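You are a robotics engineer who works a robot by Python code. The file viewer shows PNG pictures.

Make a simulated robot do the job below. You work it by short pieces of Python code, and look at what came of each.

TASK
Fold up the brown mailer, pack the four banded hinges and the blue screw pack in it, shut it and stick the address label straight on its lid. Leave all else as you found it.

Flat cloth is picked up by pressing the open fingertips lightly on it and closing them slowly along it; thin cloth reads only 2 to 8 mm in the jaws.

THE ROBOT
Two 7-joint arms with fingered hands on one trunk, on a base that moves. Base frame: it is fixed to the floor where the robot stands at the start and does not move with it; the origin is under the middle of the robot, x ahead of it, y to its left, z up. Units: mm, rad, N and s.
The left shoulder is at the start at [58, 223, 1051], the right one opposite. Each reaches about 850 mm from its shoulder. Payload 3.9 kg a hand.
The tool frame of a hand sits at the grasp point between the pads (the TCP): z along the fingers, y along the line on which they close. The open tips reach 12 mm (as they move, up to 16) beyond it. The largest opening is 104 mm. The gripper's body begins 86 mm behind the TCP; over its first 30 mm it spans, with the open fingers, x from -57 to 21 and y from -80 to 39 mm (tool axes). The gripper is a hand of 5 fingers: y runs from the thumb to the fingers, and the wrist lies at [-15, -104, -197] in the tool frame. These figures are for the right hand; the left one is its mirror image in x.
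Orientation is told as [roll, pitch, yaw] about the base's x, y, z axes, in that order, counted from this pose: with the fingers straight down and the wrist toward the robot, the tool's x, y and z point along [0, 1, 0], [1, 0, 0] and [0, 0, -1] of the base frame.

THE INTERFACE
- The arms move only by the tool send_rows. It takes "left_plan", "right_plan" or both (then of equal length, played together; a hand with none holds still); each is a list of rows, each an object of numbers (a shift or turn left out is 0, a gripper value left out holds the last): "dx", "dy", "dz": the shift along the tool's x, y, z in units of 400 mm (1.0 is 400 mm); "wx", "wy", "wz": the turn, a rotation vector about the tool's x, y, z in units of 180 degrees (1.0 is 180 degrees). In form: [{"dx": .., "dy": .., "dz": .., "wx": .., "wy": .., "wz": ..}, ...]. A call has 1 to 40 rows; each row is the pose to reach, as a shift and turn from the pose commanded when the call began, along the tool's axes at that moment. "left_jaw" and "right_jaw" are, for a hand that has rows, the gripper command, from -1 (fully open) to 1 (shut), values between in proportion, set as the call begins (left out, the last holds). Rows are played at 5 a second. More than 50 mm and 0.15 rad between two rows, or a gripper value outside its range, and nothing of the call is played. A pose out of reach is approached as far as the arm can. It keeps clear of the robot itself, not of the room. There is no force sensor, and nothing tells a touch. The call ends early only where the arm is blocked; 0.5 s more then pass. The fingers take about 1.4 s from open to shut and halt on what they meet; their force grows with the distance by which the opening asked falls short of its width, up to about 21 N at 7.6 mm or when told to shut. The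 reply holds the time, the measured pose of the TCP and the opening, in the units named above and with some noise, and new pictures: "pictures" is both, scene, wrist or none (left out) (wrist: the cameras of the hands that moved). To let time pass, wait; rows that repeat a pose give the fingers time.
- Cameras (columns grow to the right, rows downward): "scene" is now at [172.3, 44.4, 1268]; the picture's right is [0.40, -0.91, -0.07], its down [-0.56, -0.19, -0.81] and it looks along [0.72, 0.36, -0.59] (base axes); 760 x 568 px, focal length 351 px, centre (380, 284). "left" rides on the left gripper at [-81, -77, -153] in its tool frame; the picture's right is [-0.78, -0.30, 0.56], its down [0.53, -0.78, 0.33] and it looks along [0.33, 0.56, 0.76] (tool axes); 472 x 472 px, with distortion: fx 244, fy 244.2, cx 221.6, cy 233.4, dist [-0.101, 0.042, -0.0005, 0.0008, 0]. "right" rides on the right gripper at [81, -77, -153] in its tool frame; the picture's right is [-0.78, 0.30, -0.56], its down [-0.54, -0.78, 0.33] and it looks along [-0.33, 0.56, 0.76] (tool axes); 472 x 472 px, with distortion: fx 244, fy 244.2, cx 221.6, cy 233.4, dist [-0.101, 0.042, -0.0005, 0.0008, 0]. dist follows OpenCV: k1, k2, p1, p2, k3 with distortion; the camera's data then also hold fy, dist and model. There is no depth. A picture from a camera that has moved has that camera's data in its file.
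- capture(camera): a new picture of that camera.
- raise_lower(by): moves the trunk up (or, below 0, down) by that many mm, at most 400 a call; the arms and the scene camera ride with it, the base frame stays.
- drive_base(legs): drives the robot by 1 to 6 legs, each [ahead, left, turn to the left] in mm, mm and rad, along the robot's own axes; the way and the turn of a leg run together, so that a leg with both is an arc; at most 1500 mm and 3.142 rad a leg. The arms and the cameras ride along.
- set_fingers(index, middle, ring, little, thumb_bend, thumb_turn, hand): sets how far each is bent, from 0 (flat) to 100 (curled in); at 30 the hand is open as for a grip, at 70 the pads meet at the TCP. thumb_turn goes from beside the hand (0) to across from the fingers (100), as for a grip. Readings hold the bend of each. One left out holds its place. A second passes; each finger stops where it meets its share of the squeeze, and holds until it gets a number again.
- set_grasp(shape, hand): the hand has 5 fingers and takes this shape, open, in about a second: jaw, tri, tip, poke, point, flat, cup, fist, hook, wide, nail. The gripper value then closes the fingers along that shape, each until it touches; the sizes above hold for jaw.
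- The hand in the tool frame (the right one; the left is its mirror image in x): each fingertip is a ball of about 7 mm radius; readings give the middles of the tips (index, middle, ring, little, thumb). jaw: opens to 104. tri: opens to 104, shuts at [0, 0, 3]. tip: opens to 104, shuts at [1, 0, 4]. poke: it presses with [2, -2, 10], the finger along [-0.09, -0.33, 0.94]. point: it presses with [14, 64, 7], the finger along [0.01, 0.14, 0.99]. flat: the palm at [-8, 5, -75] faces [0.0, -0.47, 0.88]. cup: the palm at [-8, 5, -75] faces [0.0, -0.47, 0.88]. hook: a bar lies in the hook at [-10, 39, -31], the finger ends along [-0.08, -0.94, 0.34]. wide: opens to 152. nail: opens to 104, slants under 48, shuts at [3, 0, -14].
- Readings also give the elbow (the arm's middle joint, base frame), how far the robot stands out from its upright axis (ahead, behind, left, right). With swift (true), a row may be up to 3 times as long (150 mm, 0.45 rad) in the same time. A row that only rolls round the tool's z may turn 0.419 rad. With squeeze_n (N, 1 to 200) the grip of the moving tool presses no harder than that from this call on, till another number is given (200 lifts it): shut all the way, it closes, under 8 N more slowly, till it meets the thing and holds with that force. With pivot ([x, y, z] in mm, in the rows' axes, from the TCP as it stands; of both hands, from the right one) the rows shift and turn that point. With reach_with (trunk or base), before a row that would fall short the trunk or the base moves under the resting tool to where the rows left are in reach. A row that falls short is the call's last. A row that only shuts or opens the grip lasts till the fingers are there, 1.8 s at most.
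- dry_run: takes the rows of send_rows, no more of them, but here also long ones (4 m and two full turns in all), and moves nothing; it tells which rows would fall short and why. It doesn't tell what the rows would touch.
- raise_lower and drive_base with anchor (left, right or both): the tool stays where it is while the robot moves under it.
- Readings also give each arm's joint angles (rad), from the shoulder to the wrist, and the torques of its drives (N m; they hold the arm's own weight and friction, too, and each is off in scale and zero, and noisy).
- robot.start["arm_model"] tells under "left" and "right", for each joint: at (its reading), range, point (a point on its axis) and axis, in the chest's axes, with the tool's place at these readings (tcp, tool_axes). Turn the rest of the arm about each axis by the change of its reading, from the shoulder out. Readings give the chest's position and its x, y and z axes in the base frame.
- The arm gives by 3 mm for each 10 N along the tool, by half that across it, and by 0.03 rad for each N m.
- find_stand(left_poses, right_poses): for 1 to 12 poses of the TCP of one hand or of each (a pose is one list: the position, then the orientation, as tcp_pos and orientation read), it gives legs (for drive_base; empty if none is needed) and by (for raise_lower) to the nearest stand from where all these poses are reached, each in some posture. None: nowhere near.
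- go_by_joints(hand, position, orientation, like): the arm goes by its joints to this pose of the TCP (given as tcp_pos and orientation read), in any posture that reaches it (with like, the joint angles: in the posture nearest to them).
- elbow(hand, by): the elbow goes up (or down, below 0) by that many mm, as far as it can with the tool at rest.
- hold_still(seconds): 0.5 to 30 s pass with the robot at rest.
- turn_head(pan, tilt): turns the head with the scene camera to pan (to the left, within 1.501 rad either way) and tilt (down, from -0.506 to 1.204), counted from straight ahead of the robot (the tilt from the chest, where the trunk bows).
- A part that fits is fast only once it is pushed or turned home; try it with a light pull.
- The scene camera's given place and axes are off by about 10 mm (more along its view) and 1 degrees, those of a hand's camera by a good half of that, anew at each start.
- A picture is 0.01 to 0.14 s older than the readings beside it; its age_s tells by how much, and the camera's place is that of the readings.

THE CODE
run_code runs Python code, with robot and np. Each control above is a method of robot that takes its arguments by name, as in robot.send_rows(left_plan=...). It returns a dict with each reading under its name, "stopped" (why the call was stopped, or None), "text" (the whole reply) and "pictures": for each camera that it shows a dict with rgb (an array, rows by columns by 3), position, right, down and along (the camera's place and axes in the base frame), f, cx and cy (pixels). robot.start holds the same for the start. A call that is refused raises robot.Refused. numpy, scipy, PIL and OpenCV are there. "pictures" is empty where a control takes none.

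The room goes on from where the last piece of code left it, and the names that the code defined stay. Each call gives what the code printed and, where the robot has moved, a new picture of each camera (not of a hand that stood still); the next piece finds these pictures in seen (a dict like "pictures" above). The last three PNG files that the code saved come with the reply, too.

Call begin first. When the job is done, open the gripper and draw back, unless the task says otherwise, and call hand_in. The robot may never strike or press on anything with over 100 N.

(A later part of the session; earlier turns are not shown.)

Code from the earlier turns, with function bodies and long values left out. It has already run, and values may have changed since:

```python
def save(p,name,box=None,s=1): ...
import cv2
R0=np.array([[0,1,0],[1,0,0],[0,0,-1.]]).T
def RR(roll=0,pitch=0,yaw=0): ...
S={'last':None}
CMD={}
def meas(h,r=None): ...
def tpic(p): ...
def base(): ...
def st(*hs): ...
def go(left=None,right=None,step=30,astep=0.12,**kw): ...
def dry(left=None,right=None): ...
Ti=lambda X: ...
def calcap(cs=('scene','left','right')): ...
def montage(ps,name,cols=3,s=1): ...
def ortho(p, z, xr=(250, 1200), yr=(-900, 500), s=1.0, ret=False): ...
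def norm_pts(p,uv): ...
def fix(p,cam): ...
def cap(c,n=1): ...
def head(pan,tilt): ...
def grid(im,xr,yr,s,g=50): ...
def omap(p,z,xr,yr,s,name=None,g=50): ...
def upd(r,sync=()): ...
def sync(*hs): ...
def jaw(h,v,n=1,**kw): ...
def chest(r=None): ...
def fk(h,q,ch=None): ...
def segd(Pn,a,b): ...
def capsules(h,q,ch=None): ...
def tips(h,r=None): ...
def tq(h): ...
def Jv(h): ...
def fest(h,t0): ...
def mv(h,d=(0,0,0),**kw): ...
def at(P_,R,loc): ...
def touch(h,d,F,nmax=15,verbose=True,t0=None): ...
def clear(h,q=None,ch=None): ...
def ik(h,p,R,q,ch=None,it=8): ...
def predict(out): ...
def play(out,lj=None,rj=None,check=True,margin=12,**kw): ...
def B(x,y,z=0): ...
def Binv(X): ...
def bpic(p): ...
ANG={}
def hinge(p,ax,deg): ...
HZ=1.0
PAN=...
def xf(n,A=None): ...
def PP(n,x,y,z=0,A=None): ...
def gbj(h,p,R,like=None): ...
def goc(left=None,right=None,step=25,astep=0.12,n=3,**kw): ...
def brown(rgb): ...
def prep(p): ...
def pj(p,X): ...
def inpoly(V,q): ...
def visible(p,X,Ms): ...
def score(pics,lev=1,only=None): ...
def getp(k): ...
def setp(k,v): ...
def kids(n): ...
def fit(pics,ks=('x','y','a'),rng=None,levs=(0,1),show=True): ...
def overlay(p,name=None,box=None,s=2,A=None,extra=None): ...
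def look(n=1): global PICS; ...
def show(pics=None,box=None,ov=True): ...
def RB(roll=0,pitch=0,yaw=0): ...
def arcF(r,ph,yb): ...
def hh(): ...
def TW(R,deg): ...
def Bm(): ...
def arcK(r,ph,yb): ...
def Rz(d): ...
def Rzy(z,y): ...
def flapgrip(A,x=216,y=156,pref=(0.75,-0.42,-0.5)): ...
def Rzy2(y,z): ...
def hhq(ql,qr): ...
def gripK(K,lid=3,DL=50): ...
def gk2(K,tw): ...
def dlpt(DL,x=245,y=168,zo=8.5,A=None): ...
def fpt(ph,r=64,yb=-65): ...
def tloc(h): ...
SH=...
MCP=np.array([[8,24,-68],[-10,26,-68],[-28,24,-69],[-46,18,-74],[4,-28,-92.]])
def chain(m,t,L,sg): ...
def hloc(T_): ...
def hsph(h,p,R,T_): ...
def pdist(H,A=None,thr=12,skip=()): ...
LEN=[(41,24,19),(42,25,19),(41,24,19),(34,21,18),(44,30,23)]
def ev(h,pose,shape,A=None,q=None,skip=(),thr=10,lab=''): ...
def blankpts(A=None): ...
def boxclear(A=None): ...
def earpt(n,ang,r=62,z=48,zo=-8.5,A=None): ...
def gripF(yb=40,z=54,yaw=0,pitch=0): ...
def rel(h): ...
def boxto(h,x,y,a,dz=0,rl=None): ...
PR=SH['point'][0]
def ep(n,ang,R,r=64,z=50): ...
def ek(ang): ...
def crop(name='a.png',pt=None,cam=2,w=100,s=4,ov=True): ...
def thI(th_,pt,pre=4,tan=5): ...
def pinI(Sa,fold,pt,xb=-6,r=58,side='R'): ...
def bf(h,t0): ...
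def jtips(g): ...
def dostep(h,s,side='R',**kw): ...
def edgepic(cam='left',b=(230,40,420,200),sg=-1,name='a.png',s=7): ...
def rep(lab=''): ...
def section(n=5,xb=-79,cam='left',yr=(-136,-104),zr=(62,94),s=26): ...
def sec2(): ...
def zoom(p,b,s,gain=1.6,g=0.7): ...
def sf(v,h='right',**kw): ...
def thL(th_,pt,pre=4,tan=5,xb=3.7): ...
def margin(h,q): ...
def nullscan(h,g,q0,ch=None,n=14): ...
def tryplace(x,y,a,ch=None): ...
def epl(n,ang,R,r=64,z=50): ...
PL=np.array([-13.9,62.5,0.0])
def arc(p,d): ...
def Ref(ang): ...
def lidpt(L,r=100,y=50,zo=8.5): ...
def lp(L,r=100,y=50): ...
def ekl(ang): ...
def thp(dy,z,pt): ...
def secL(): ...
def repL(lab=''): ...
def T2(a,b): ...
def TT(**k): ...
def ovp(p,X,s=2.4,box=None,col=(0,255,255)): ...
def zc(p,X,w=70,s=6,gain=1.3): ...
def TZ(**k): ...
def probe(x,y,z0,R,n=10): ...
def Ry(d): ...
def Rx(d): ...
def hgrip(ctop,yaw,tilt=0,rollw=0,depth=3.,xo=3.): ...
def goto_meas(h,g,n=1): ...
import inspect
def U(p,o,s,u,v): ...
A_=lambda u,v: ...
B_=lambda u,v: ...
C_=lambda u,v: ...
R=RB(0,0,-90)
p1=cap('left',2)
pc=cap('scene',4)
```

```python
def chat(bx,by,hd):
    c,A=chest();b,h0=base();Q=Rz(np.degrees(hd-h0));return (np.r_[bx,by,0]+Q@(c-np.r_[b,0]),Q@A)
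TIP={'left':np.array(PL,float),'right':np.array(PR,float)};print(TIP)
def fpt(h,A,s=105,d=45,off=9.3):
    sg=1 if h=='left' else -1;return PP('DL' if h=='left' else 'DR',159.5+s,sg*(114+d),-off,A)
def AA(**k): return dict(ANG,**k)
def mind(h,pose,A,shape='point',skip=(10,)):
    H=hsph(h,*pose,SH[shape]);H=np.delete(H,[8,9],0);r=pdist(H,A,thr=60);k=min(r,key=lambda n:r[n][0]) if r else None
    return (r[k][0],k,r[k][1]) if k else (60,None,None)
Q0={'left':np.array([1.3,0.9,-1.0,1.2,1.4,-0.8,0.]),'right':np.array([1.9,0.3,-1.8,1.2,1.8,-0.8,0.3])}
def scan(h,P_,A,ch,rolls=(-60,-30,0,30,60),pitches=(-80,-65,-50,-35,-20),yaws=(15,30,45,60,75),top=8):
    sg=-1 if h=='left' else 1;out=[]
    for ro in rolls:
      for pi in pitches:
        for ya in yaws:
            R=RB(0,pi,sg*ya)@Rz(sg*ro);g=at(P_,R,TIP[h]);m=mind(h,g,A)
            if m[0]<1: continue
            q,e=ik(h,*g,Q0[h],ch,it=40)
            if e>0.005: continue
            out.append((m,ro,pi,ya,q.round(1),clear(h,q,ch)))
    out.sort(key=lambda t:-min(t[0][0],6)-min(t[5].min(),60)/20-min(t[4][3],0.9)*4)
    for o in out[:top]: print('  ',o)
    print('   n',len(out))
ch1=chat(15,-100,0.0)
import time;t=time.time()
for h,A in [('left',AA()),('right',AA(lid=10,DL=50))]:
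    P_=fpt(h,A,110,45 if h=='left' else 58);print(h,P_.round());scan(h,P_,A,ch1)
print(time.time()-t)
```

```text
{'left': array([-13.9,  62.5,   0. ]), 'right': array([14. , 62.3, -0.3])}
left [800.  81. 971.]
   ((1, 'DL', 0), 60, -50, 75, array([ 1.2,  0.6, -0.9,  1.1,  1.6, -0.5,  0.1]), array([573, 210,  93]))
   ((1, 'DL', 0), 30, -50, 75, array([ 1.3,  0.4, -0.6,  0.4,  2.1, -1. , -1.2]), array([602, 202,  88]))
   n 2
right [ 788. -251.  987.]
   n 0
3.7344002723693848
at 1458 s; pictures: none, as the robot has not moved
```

```python
t=time.time()
for h,A in [('left',AA()),('right',AA(lid=10,DL=50)),('right',AA(lid=-5,DL=50))]:
    P_=fpt(h,A,110,45 if h=='left' else 62);print(h,P_.round());scan(h,P_,A,ch1,rolls=(-120,-90,-60,-30,0,30,60,90,120),pitches=(-100,-85,-70,-55),yaws=(45,60,75,90,105))
print(time.time()-t)
```

```text
left [800.  81. 971.]
   ((8, 'DL', 14), 120, -100, 90, array([ 1.2,  0.5, -0.7,  0.9,  2.1, -0.8,  0.9]), array([618, 220,  78]))
   ((6, 'DL', 0), 120, -85, 75, array([ 1.2,  0.7, -0.9,  1.3,  1.3, -0.6,  1.7]), array([584, 190, 112]))
   ((7, 'DL', 14), 120, -85, 90, array([ 1.3,  0.6, -0.8,  1. ,  1.8, -0.9,  1.1]), array([615, 228, 111]))
   ((6, 'DL', 0), 120, -70, 90, array([ 1.4,  0.6, -0.9,  1. ,  1.6, -1. ,  1.2]), array([608, 234, 132]))
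   ((5, 'DL', 14), 90, -70, 90, array([ 1.2,  0.6, -0.8,  1. ,  1.9, -0.7,  0.4]), array([620, 221,  90]))
   ((5, 'DL', 14), 120, -100, 75, array([ 1.1,  0.7, -0.9,  1.3,  1.7, -0.4,  1.5]), array([591, 174,  80]))
   ((5, 'DL', 14), 90, -85, 90, array([ 1.1,  0.5, -0.6,  0.9,  2.2, -0.7,  0.2]), array([617, 208,  50]))
   ((6, 'DL', 14), 120, -70, 105, array([ 1.5,  0.4, -0.9,  0.5,  1.8, -1.2,  0.6]), array([607, 233, 132]))
   n 25
right [ 789. -255.  987.]
   ((1, 'DR', 0), 120, -55, 90, array([ 1.8,  0.5, -1.7,  0.8,  2.2, -1. ,  0.8]), array([ 19, 292, 198]))
   ((2, 'DR', 0), 120, -70, 90, array([ 1.7,  0.5, -1.6,  0.7,  2.4, -1. ,  0.7]), array([-15, 291, 178]))
   ((2, 'DR', 0), 90, -55, 90, array([ 1.6,  0.6, -1.4,  0.8,  2.4, -0.9,  0. ]), array([-37, 298, 168]))
   ((2, 'DR', 0), 90, -70, 90, array([ 1.5,  0.5, -1.3,  0.7,  2.6, -1. , -0.1]), array([-52, 293, 145]))
   ((2, 'DR', 0), 120, -85, 90, array([ 1.6,  0.5, -1.4,  0.6,  2.6, -1.1,  0.6]), array([-46, 287, 157]))
   ((2, 'DR', 0), 90, -85, 90, array([ 1.4,  0.5, -1.1,  0.5,  2.7, -1. , -0.1]), array([-55, 283, 121]))
   ((2, 'DR', 0), 90, -100, 90, array([ 1.3,  0.4, -1. ,  0.3,  2.9, -1.2, -0.2]), array([-56, 262,  73]))
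   ((1, 'DR', 0), 120, -100, 90, array([ 1.5,  0.5, -1.3,  0.5,  2.8, -1.2,  0.5]), array([-55, 280, 135]))
   n 8
right [ 817. -251.  982.]
   ((1, 'DR', 0), 120, -70, 90, array([ 1.7,  0.3, -1.5,  0.3,  2.4, -1.2,  0.5]), array([-18, 289, 173]))
   n 1
10.21268105506897
at 1458 s; pictures: none, as the robot has not moved
```

```python
print(SH['poke'],SH['scoop'],MCP,LEN)
goc(left=[((640,170,1000),RR(0,-5,-45))])
upd(robot.set_grasp(shape='point',hand='left'),());print(S['last']['left_fingertips'],S['last']['left_bend'])
ims=[]
for tb,tt in [(0,100),(20,100),(0,0),(50,0),(100,0),(30,50)]:
    upd(robot.set_fingers(thumb_bend=tb,thumb_turn=tt,hand='left'),());print(tb,tt,S['last']['left_fingertips'],S['last']['left_bend'])
    ims.append(zc(cap('scene'),meas('left')[0]+[0,0,40],70,3.5,1.5))
montage(ims,'a.png',3)
```

```text
[[  3.3  -0.    3. ]
 [ -8.8  -3.9 -47.3]
 [-25.   -6.2 -55.6]
 [-37.3  -9.  -62.2]
 [  6.5  -3.1 -41.2]] [[  4.1 -11.4 -50.4]
 [ -9.   -4.  -47.1]
 [-25.1  -7.  -54.8]
 [-36.8  -7.3 -61.8]
 [  0.8 -26.5 -14.9]] [[  8.  24. -68.]
 [-10.  26. -68.]
 [-28.  24. -69.]
 [-46.  18. -74.]
 [  4. -28. -92.]] [(41, 24, 19), (42, 25, 19), (41, 24, 19), (34, 21, 18), (44, 30, 23)]
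[[-13.8, 66.3, -2.4], [10.3, -7.3, -55.8], [25.5, -10.9, -57.4], [37.6, -11.0, -61.1], [-19.2, 34.1, -27.2]] [26.0, 98.0, 96.0, 96.0, 97.0, 58.0]
0 100 [[-13.5, 63.7, 0.1], [9.9, -7.0, -57.9], [25.0, -9.6, -62.7], [37.1, -9.7, -67.3], [-11.2, -9.6, 1.9]] [29.0, 100.0, 100.0, 100.0, 76.0, 92.0]
origin (np.int64(19), np.int64(80)) scale 3.5
20 100 [[-13.5, 63.7, 0.1], [9.9, -7.0, -57.9], [25.0, -9.6, -62.7], [37.1, -9.7, -67.3], [-1.1, -60.8, 2.0]] [29.0, 100.0, 100.0, 100.0, 34.0, 97.0]
origin (np.int64(19), np.int64(80)) scale 3.5
0 0 [[-13.5, 63.7, 0.1], [9.9, -7.0, -57.9], [25.0, -9.6, -62.7], [37.1, -9.7, -67.3], [-17.7, -78.8, -8.0]] [29.0, 100.0, 100.0, 100.0, 3.0, 86.0]
origin (np.int64(19), np.int64(80)) scale 3.5
50 0 [[-13.5, 63.7, 0.1], [9.9, -7.0, -57.9], [25.0, -9.6, -62.7], [37.1, -9.7, -67.3], [-39.7, -53.8, -2.8]] [29.0, 100.0, 100.0, 100.0, 33.0, 76.0]
origin (np.int64(19), np.int64(80)) scale 3.5
100 0 [[-13.5, 63.7, 0.1], [9.9, -7.0, -57.9], [25.0, -9.6, -62.7], [37.1, -9.7, -67.3], [-42.7, -7.1, -2.7]] [29.0, 100.0, 100.0, 100.0, 79.0, 74.0]
origin (np.int64(19), np.int64(80)) scale 3.5
30 50 [[-13.5, 63.7, 0.1], [9.9, -7.0, -57.9], [25.0, -9.6, -62.7], [37.1, -9.7, -67.3], [-51.2, -39.2, -4.1]] [29.0, 100.0, 100.0, 100.0, 34.0, 66.0]
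origin (np.int64(19), np.int64(80)) scale 3.5
at 1469 s; pictures: scene, left, a.png
```

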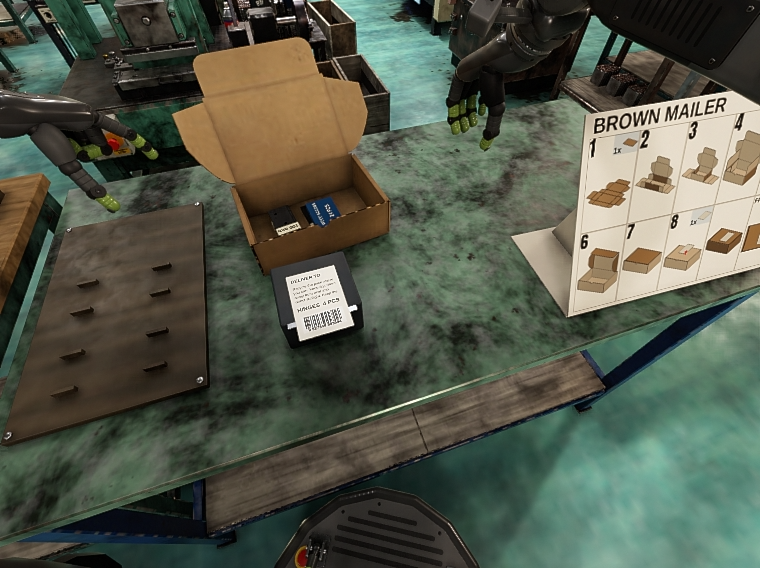

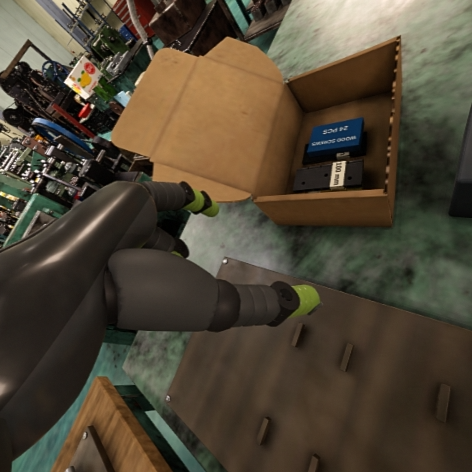

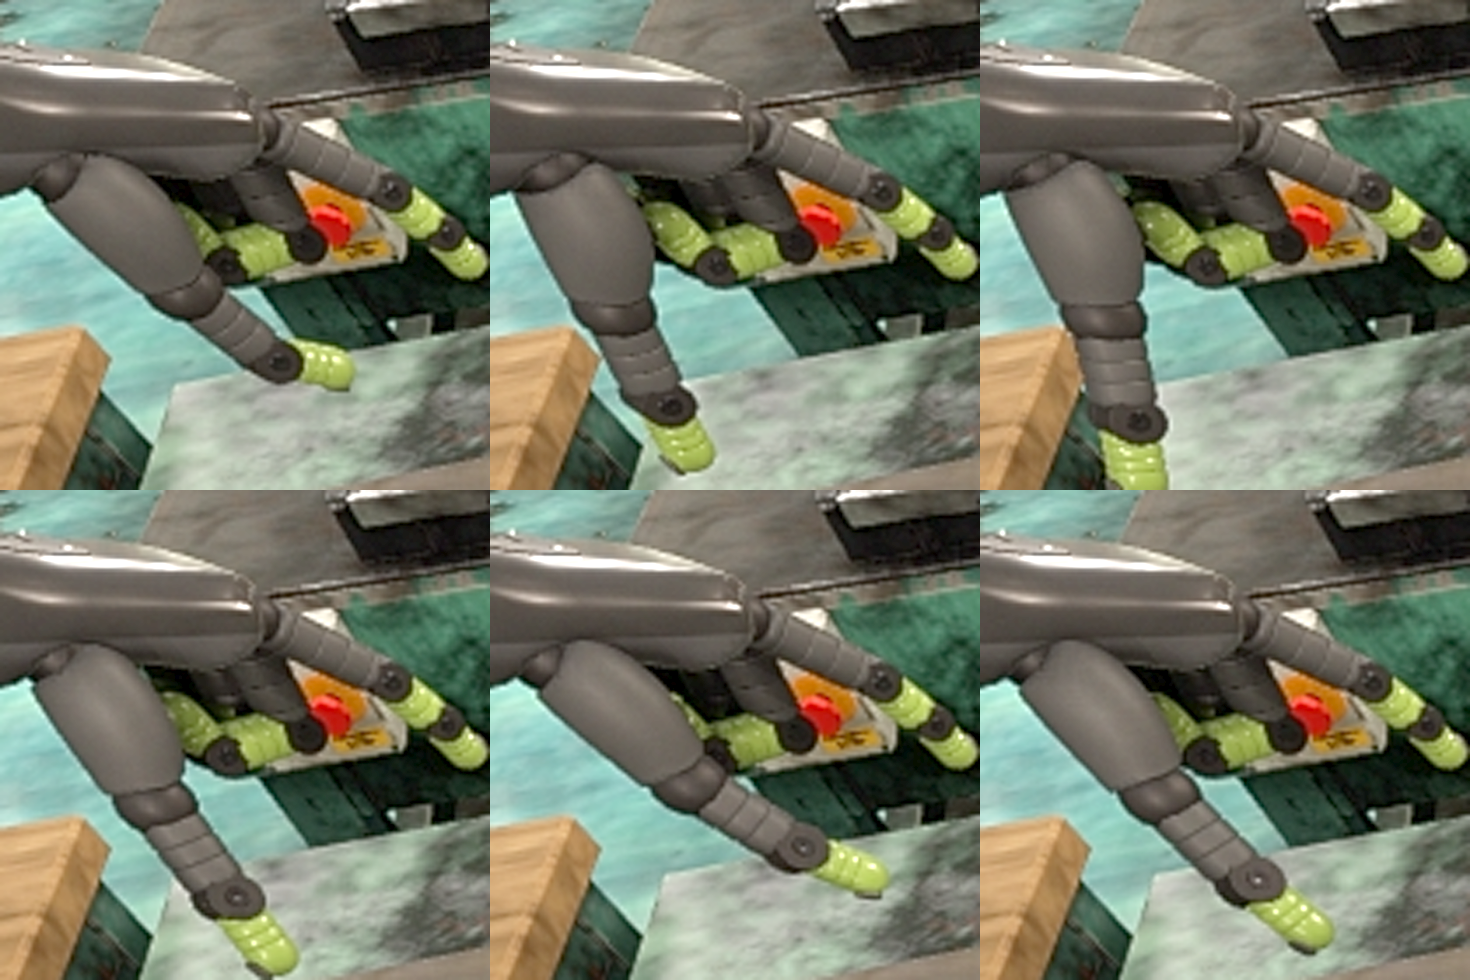

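```python
jaw('left',0.0,1,squeeze_n=200)
upd(robot.set_grasp(shape='poke',hand='left'),());upd(robot.hold_still(seconds=0.5));print(S['last']['left_fingertips'],S['last']['left_bend'])
PK={'left':np.array([-3.3,0,3.]),'right':np.array([3.3,0,3.])}
def sd(H,n,A):
    M=np.linalg.inv(xf(n,A));Q=H[:,:3]@M[:3,:3].T+M[:3,3];poly=np.array(PAN[n][3],np.float32)
    d2=np.array([max(0,-cv2.pointPolygonTest(poly,(float(q[0]),float(q[1])),True)) for q in Q]);return np.hypot(d2,Q[:,2]-HZ)-H[:,3]-1.3
def fing(h,pose,shape='poke'):
    H=hsph(h,*pose,SH[shape]);C=H[[3,6,9]];F=np.array([C[i]+(C[i+1]-C[i])*t for i in (0,1) for t in np.linspace(0,1,7)]);F[:,3]+=0.7;return F
def contact(h,n,x,y,A,R,gap=0,shape='poke',side=-1):
    loc=PK[h] if shape=='poke' else TIP[h]
    for off in np.arange(45,6,-0.5):
        g=at(PP(n,x,y,side*off,A),R,loc)
        if sd(fing(h,g,shape),n,A).min()<=gap: break
    return g,off
def oth(h,g,A,shape='poke',thr=25):
    H=hsph(h,*g,SH[shape]);return pdist(H[[i for i in range(len(H)) if i not in range(4,10)]],A,thr),pdist(H[4:10],A,thr)
q=S['last']['left_joint angles']
for L,D,pi,ya in [(-35,37,-15,-50),(-35,37,-25,-50),(-35,37,-15,-70),(-15,45,-20,-50),(5,50,-25,-45),(25,55,-30,-45),(35,55,-30,-45)]:
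    A=AA(lid=L,DL=D);g,off=contact('left','DL',159.5+124,114+30,A,RB(0,pi,ya));q,e=ik('left',*g,q,it=40)
    print(L,D,pi,ya,g[0].round(),off,round(e,3),q.round(1),oth('left',g,A))
```

```text
[[-1.7, 0.2, 3.7], [7.6, -2.9, -47.7], [24.8, -7.3, -55.3], [36.3, -8.1, -61.6], [-5.9, -1.8, -40.8]] [71.0, 93.0, 95.0, 96.0, 100.0, 100.0]
-35 37 -15 -50 [829.  86. 968.] 27.0 0.0 [ 1.3  0.9 -0.7  1.   1.4 -1.1 -0.4] ({'lid': (17, 0), 'tuck': (21, 0), 'DL': (0, 4)}, {'lid': (17, 0), 'tuck': (22, 0), 'DL': (0, 0)})
-35 37 -25 -50 [828.  87. 968.] 27.0 0.001 [ 1.2  1.  -0.6  1.2  1.5 -0.8 -0.4] ({'lid': (24, 0), 'DL': (0, 4)}, {'lid': (22, 0), 'DL': (1, 0)})
-35 37 -15 -70 [833.  91. 964.] 35.0 0.001 [ 1.5  0.8 -0.7  0.5  1.6 -1.3 -1. ] ({'lid': (18, 0), 'tuck': (22, 0), 'DL': (1, 0)}, {'lid': (19, 0), 'tuck': (24, 0), 'DL': (2, 0)})
-15 45 -20 -50 [784.  75. 997.] 19.5 0.0 [ 1.2  1.1 -0.7  1.4  1.4 -1.  -0.1] ({'lid': (15, 0), 'tuck': (19, 0), 'DL': (6, 4)}, {'lid': (15, 0), 'tuck': (19, 0), 'DL': (1, 0)})
5 50 -25 -45 [ 735.   64. 1004.] 13.5 0.0 [ 1.1  1.3 -0.7  1.7  1.2 -0.8  0.3] ({'lid': (11, 0), 'tuck': (14, 0), 'DL': (8, 0)}, {'lid': (12, 0), 'tuck': (15, 0), 'DL': (1, 0)})
25 55 -30 -45 [689.  54. 992.] 10.0 0.002 [ 0.9  1.4 -0.7  1.9  1.  -0.7  0.6] ({'lid': (7, 0), 'tuck': (11, 0), 'DL': (7, 0)}, {'lid': (8, 0), 'tuck': (12, 0), 'DL': (1, 0)})
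35 55 -30 -45 [670.  50. 981.] 9.0 0.0 [ 0.9  1.4 -0.7  2.   0.9 -0.7  0.7] ({'lid': (6, 0), 'tuck': (10, 0), 'DL': (6, 0)}, {'lid': (7, 0), 'tuck': (12, 0), 'DL': (1, 10)})
at 1476 s; pictures: scene, left
```

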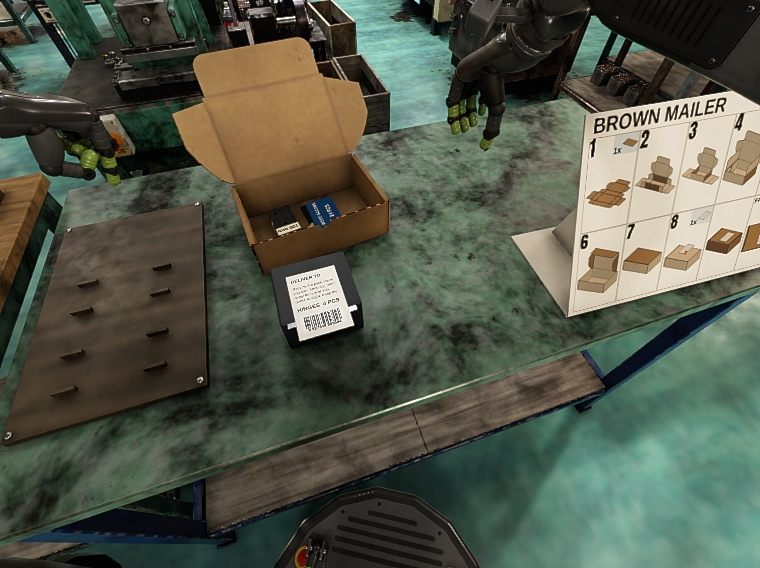

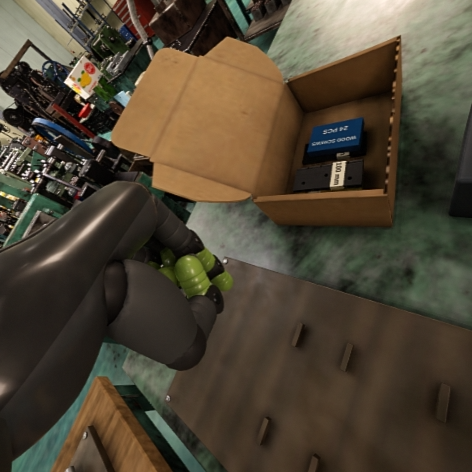

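```python
look(2);fit(PICS,('x','y','a','K','lid','DL','DR','tuck'))
A=AA();R=RB(0,-15,-45)
g,off=contact('left','DL',159.5+128,114+32,A,R,gap=7);print(g[0],off,oth('left',g,A))
up=g[0]+[0,0,55]
for w in [((740,150,1040),R),(up,R),g]: print(oth('left',(np.array(w[0],float),w[1]),A))
goc(left=[((740,150,1040),R),(up,R),(g[0]+[0,0,20],R),g],step=18)
look(2);show();st('left')
```

```text
{'x': 669.9, 'y': -91.9, 'a': 7.3, 'K': 82.5, 'lid': -35.4, 'DL': 39.0, 'DR': 0.1, 'tuck': -5.0} 639.7
[831.318  91.066 970.881] 30.5 ({'lid': (21, 0), 'tuck': (25, 0), 'DL': (4, 4)}, {'lid': (21, 0), 'DL': (8, 0)})
({}, {})
({}, {'DL': (23, 10)})
({'lid': (21, 0), 'tuck': (25, 0), 'DL': (4, 4)}, {'lid': (21, 0), 'DL': (8, 0)})
left: p=[830.4  91.8 969.9] rpy=[  0.1 -15.  -37.6] err=[-0.9  0.7 -1. ] rot=[ 0.1 -0.1  0.1] w=0.0 elbow=[ 450.  311. 1043.]
    q [1.346, 0.984, -0.791, 1.091, 1.319, -1.012, -0.199] bend [71.0, 93.0, 95.0, 96.0, 100.0, 100.0]
  t 1483.1 base (array([10.476,  3.527]), -0.523) chest [  16.   -0. 1098.] [-214.0, 177.0]
at 1483 s; pictures: scene, left, a.png, b.png
```

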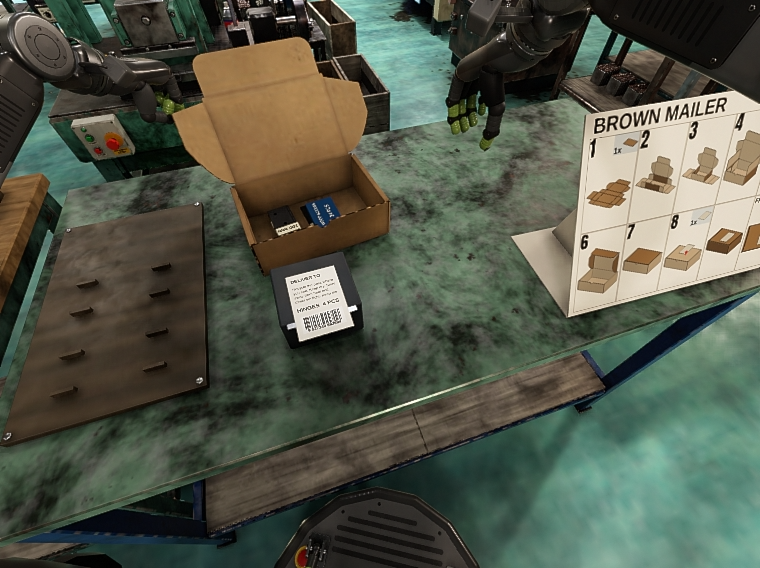

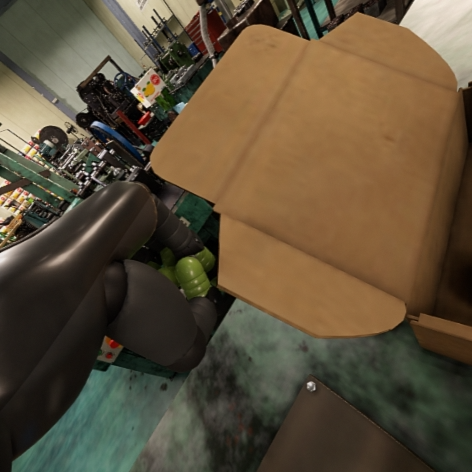

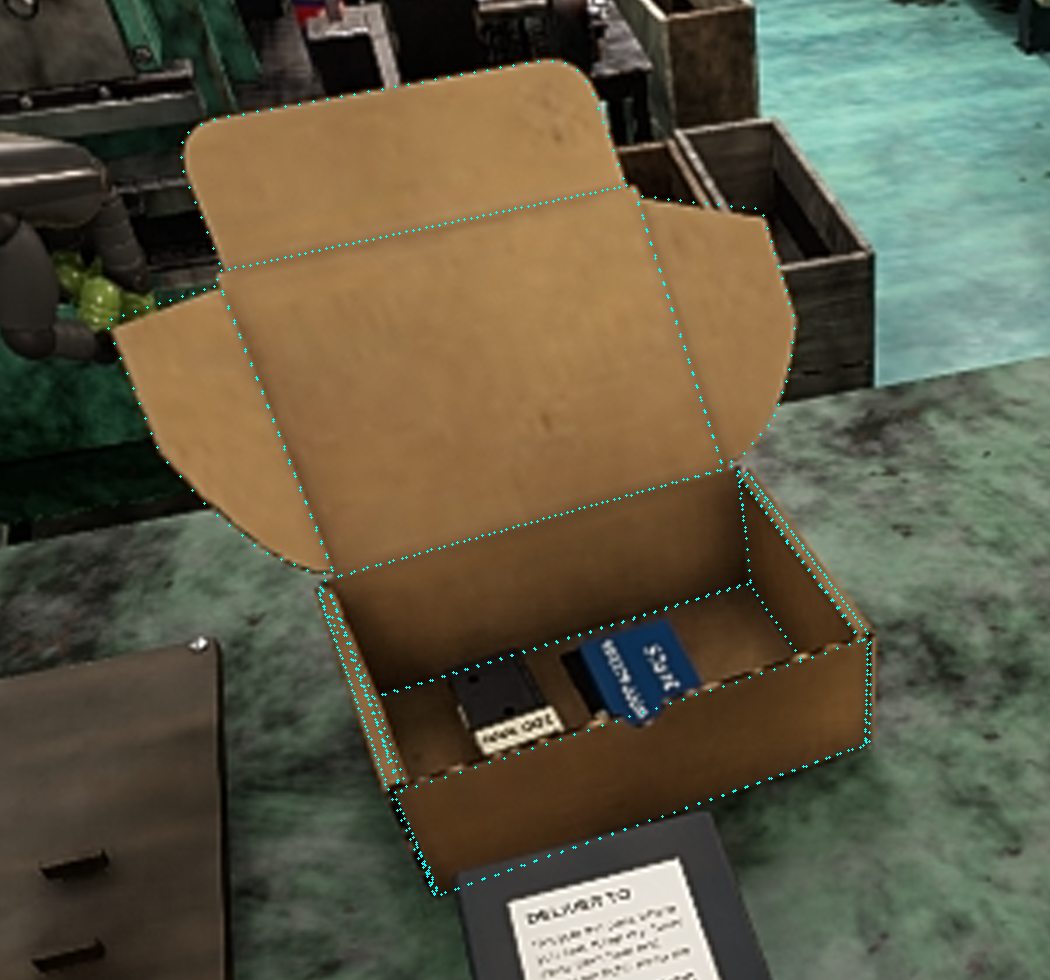

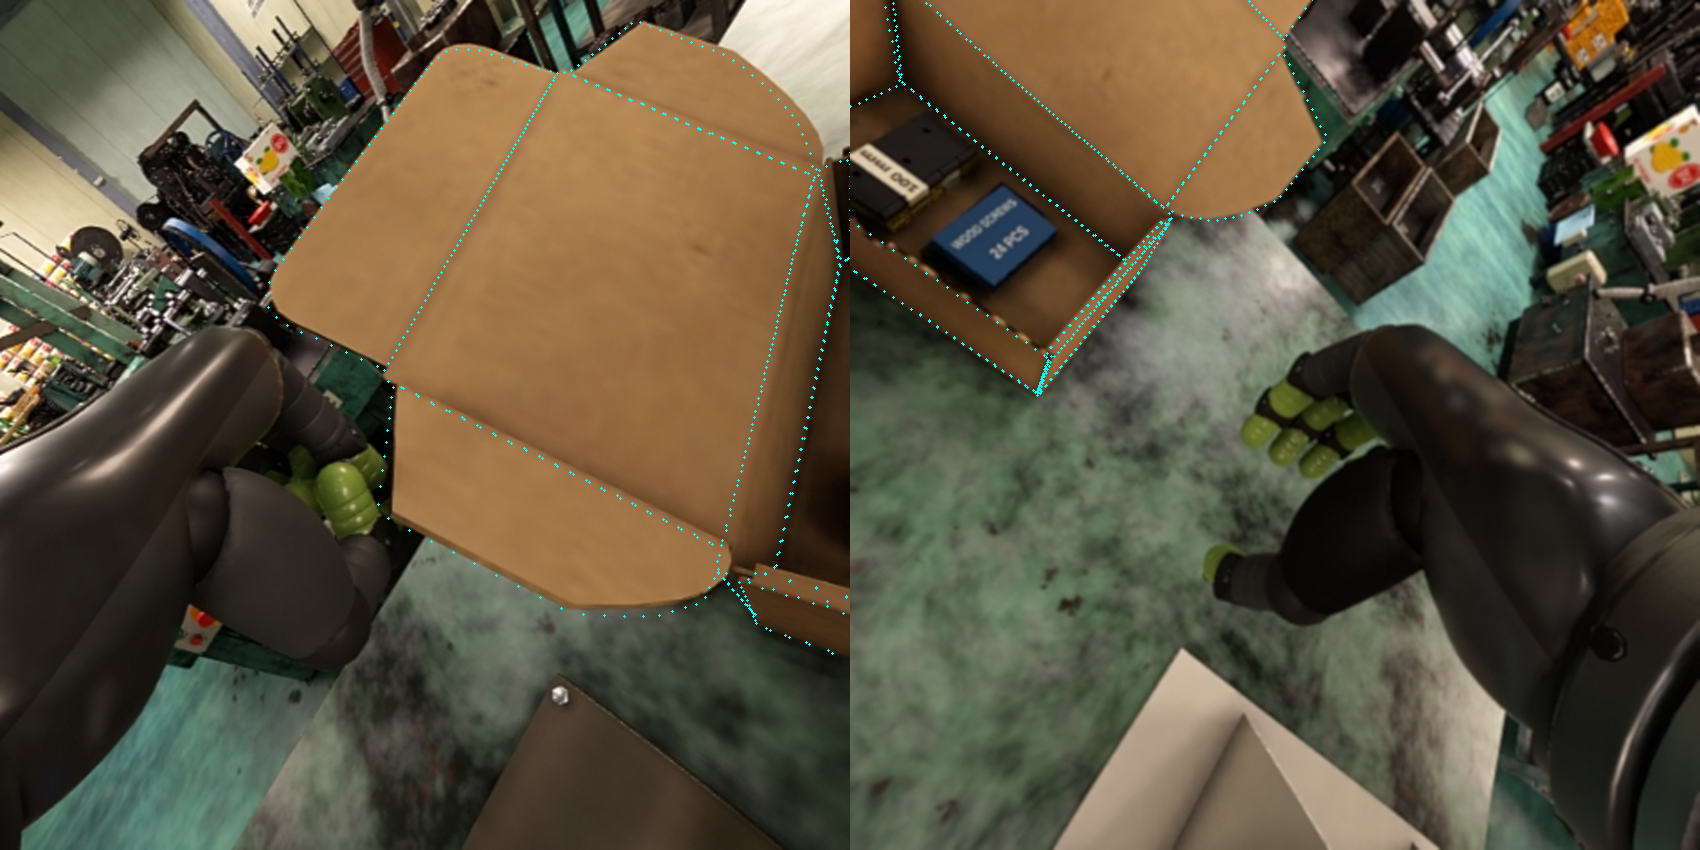

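```python
def pA(L,D,K=82.5,s=125,d=31):
    A=AA(lid=L,DL=D,K=K);R=RB(0,np.interp(L,[-35,25],[-15,-28]),-45);return contact('left','DL',159.5+s,114+d,A,R)[0]
t0=tq('left')
goc(left=[pA(-35,39),pA(-25,43),pA(-15,47),pA(-5,50),pA(3,52)],step=10)
look(2);fit(PICS,('K','lid','DL','DR','tuck'),rng=dict(lid=(-30,20),DL=(30,90)));show();print(fest('left',t0).round(1))
```

```text
{'K': 87.9, 'lid': -12.2, 'DL': 62.5, 'DR': 1.0, 'tuck': -0.8} 565.2
[-3.  -0.2  1.5]
at 1488 s; pictures: scene, left, a.png, b.png
```

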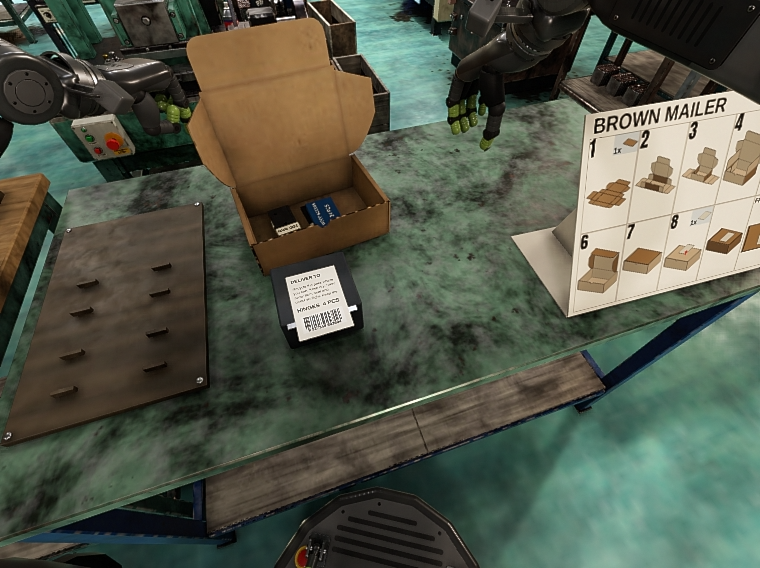

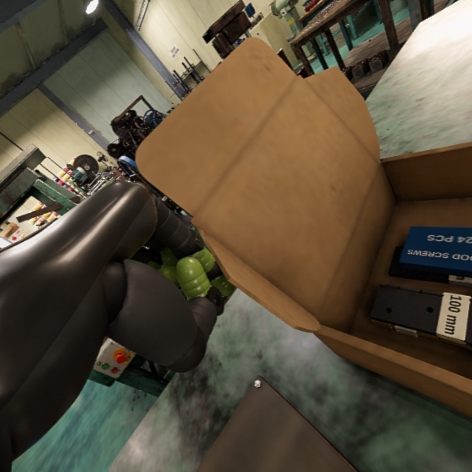

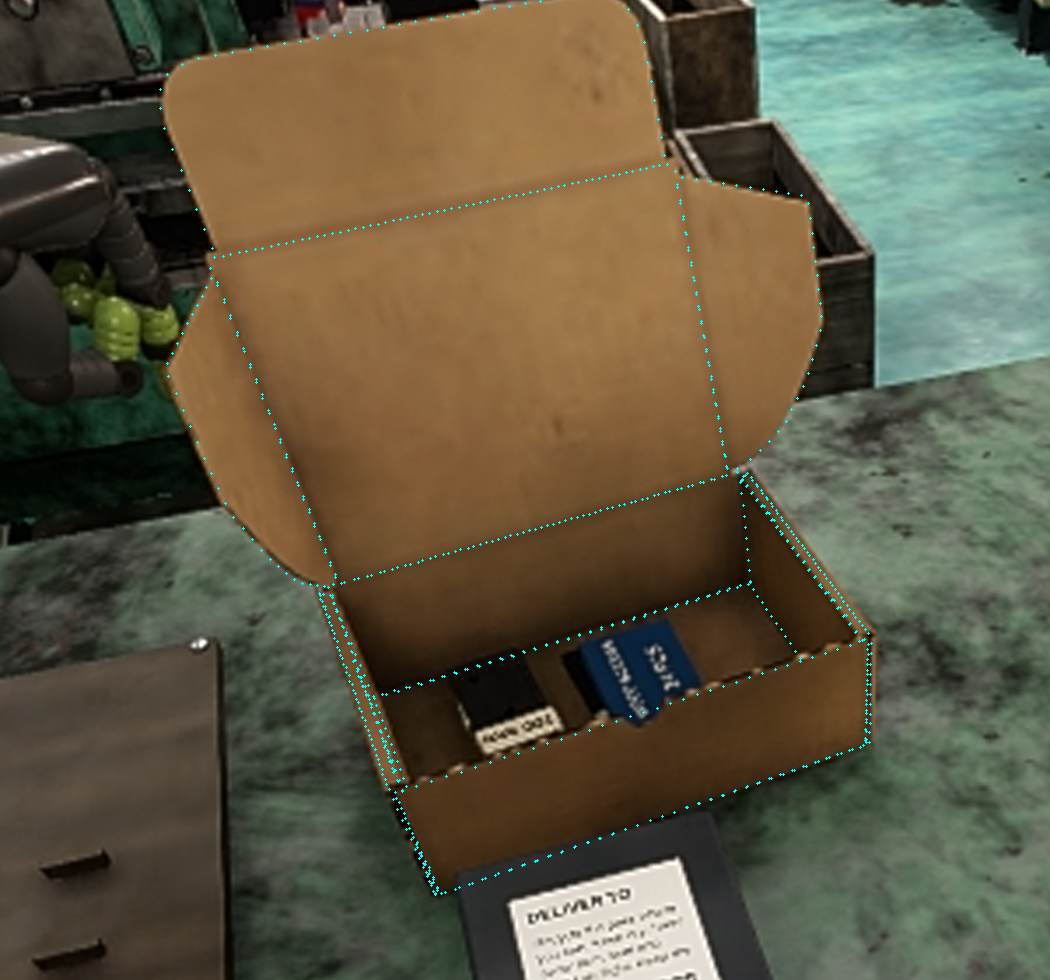

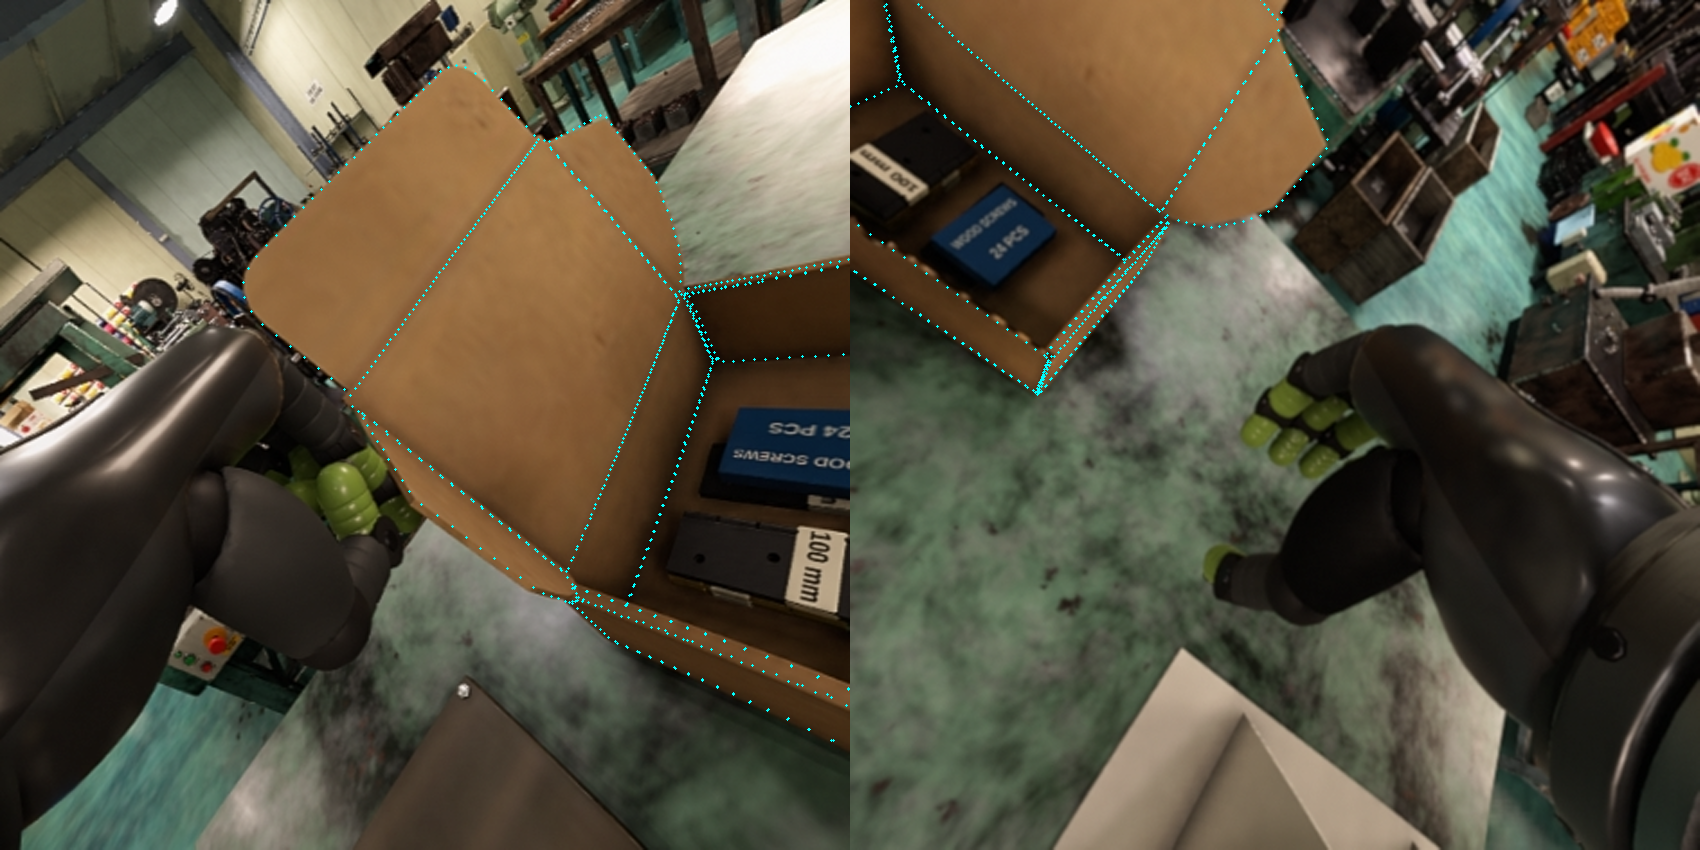

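```python
def where(h,n,shape='poke'):
    p,R=meas(h);F=fing(h,(p,R),shape);d=sd(F,n,ANG);i=d.argmin();M=np.linalg.inv(xf(n));Q=F[:,:3]@M[:3,:3].T+M[:3,3]
    print(h,n,'min d',d[i].round(1),'at',i,'s,y,z',(Q[i]-[159.5,0,HZ]).round(1),'tip',(Q[-1]-[159.5,0,HZ]).round(1))
where('left','DL');print(oth('left',meas('left'),ANG));print(S['last']['left_fingertips'])
save(zc(PICS[1],meas('left')[0],70,6,1.6),'a.png');save(zc(PICS[0],meas('left')[0],45,9,1.6),'b.png')
```

```text
left DL min d -5.1 at 5 s,y,z [142.3 147.4  -5.1] tip [121.8 153.6 -12.2]
({'DL': (9, 0)}, {'lid': (24, 0), 'DL': (-4, 0)})
[[-3.0, -3.8, 0.6], [7.6, -2.9, -47.7], [24.8, -7.3, -55.3], [36.3, -8.1, -61.6], [-5.8, -3.4, -41.0]]
origin (np.int64(145), np.int64(209)) scale 6
origin (np.int64(142), np.int64(79)) scale 9
at 1488 s; pictures: a.png, b.png
```

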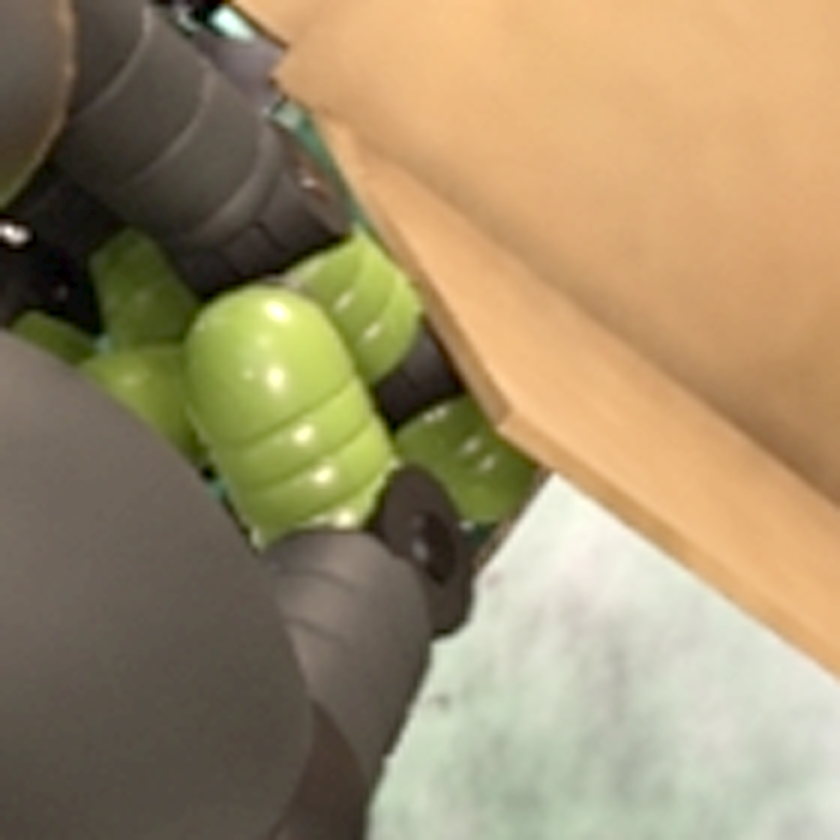

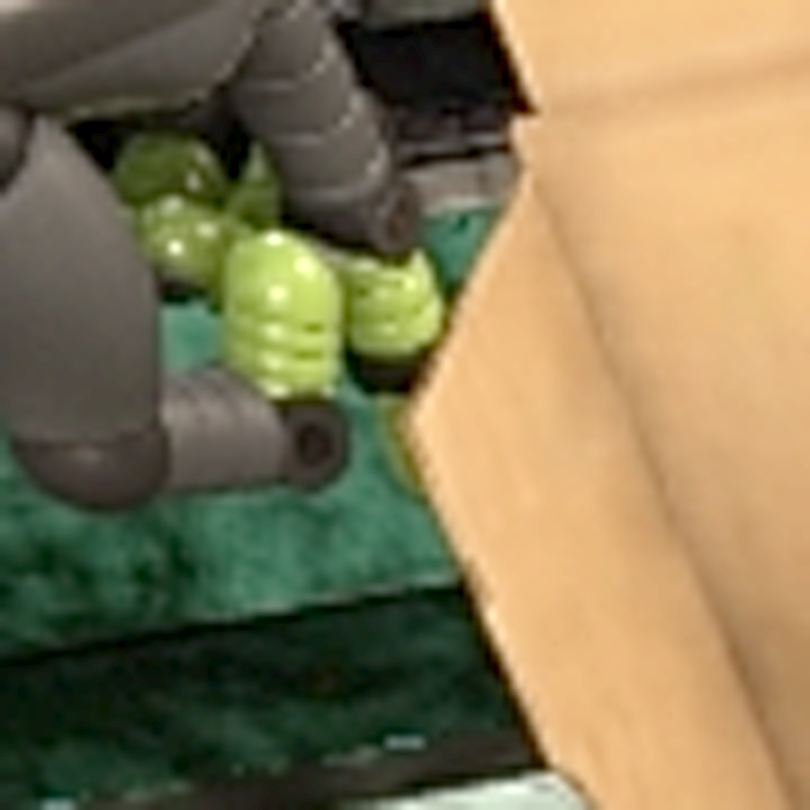

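```python
def arc(P_,deg,dy=0,K=None):
    Hh=Binv(PP('lid',159.5,0,0,AA(K=K) if K else ANG));b=Binv(P_);v=b-Hh;a=np.radians(deg)
    return B(Hh[0]+v[0]*np.cos(a)-v[2]*np.sin(a),b[1]+dy,Hh[2]+v[0]*np.sin(a)+v[2]*np.cos(a))
p,R=CMD['left']
goc(left=[(arc(p,8,1),R),(arc(p,16,1.5),R),(arc(p,24,2),R)],step=10)
look(2);fit(PICS,('K','lid','DL','DR','tuck'),rng=dict(lid=(-20,30),DL=(30,100)));show(box=(140,0,440,300));where('left','DL')
```

```text
{'K': 87.5, 'lid': 0.7, 'DL': 67.6, 'DR': 1.4, 'tuck': -0.9} 570.3
left DL min d -8.1 at 4 s,y,z [136.1 167.5  -2.2] tip [112.6 177.4  -8.7]
at 1490 s; pictures: scene, left, a.png, b.png
```

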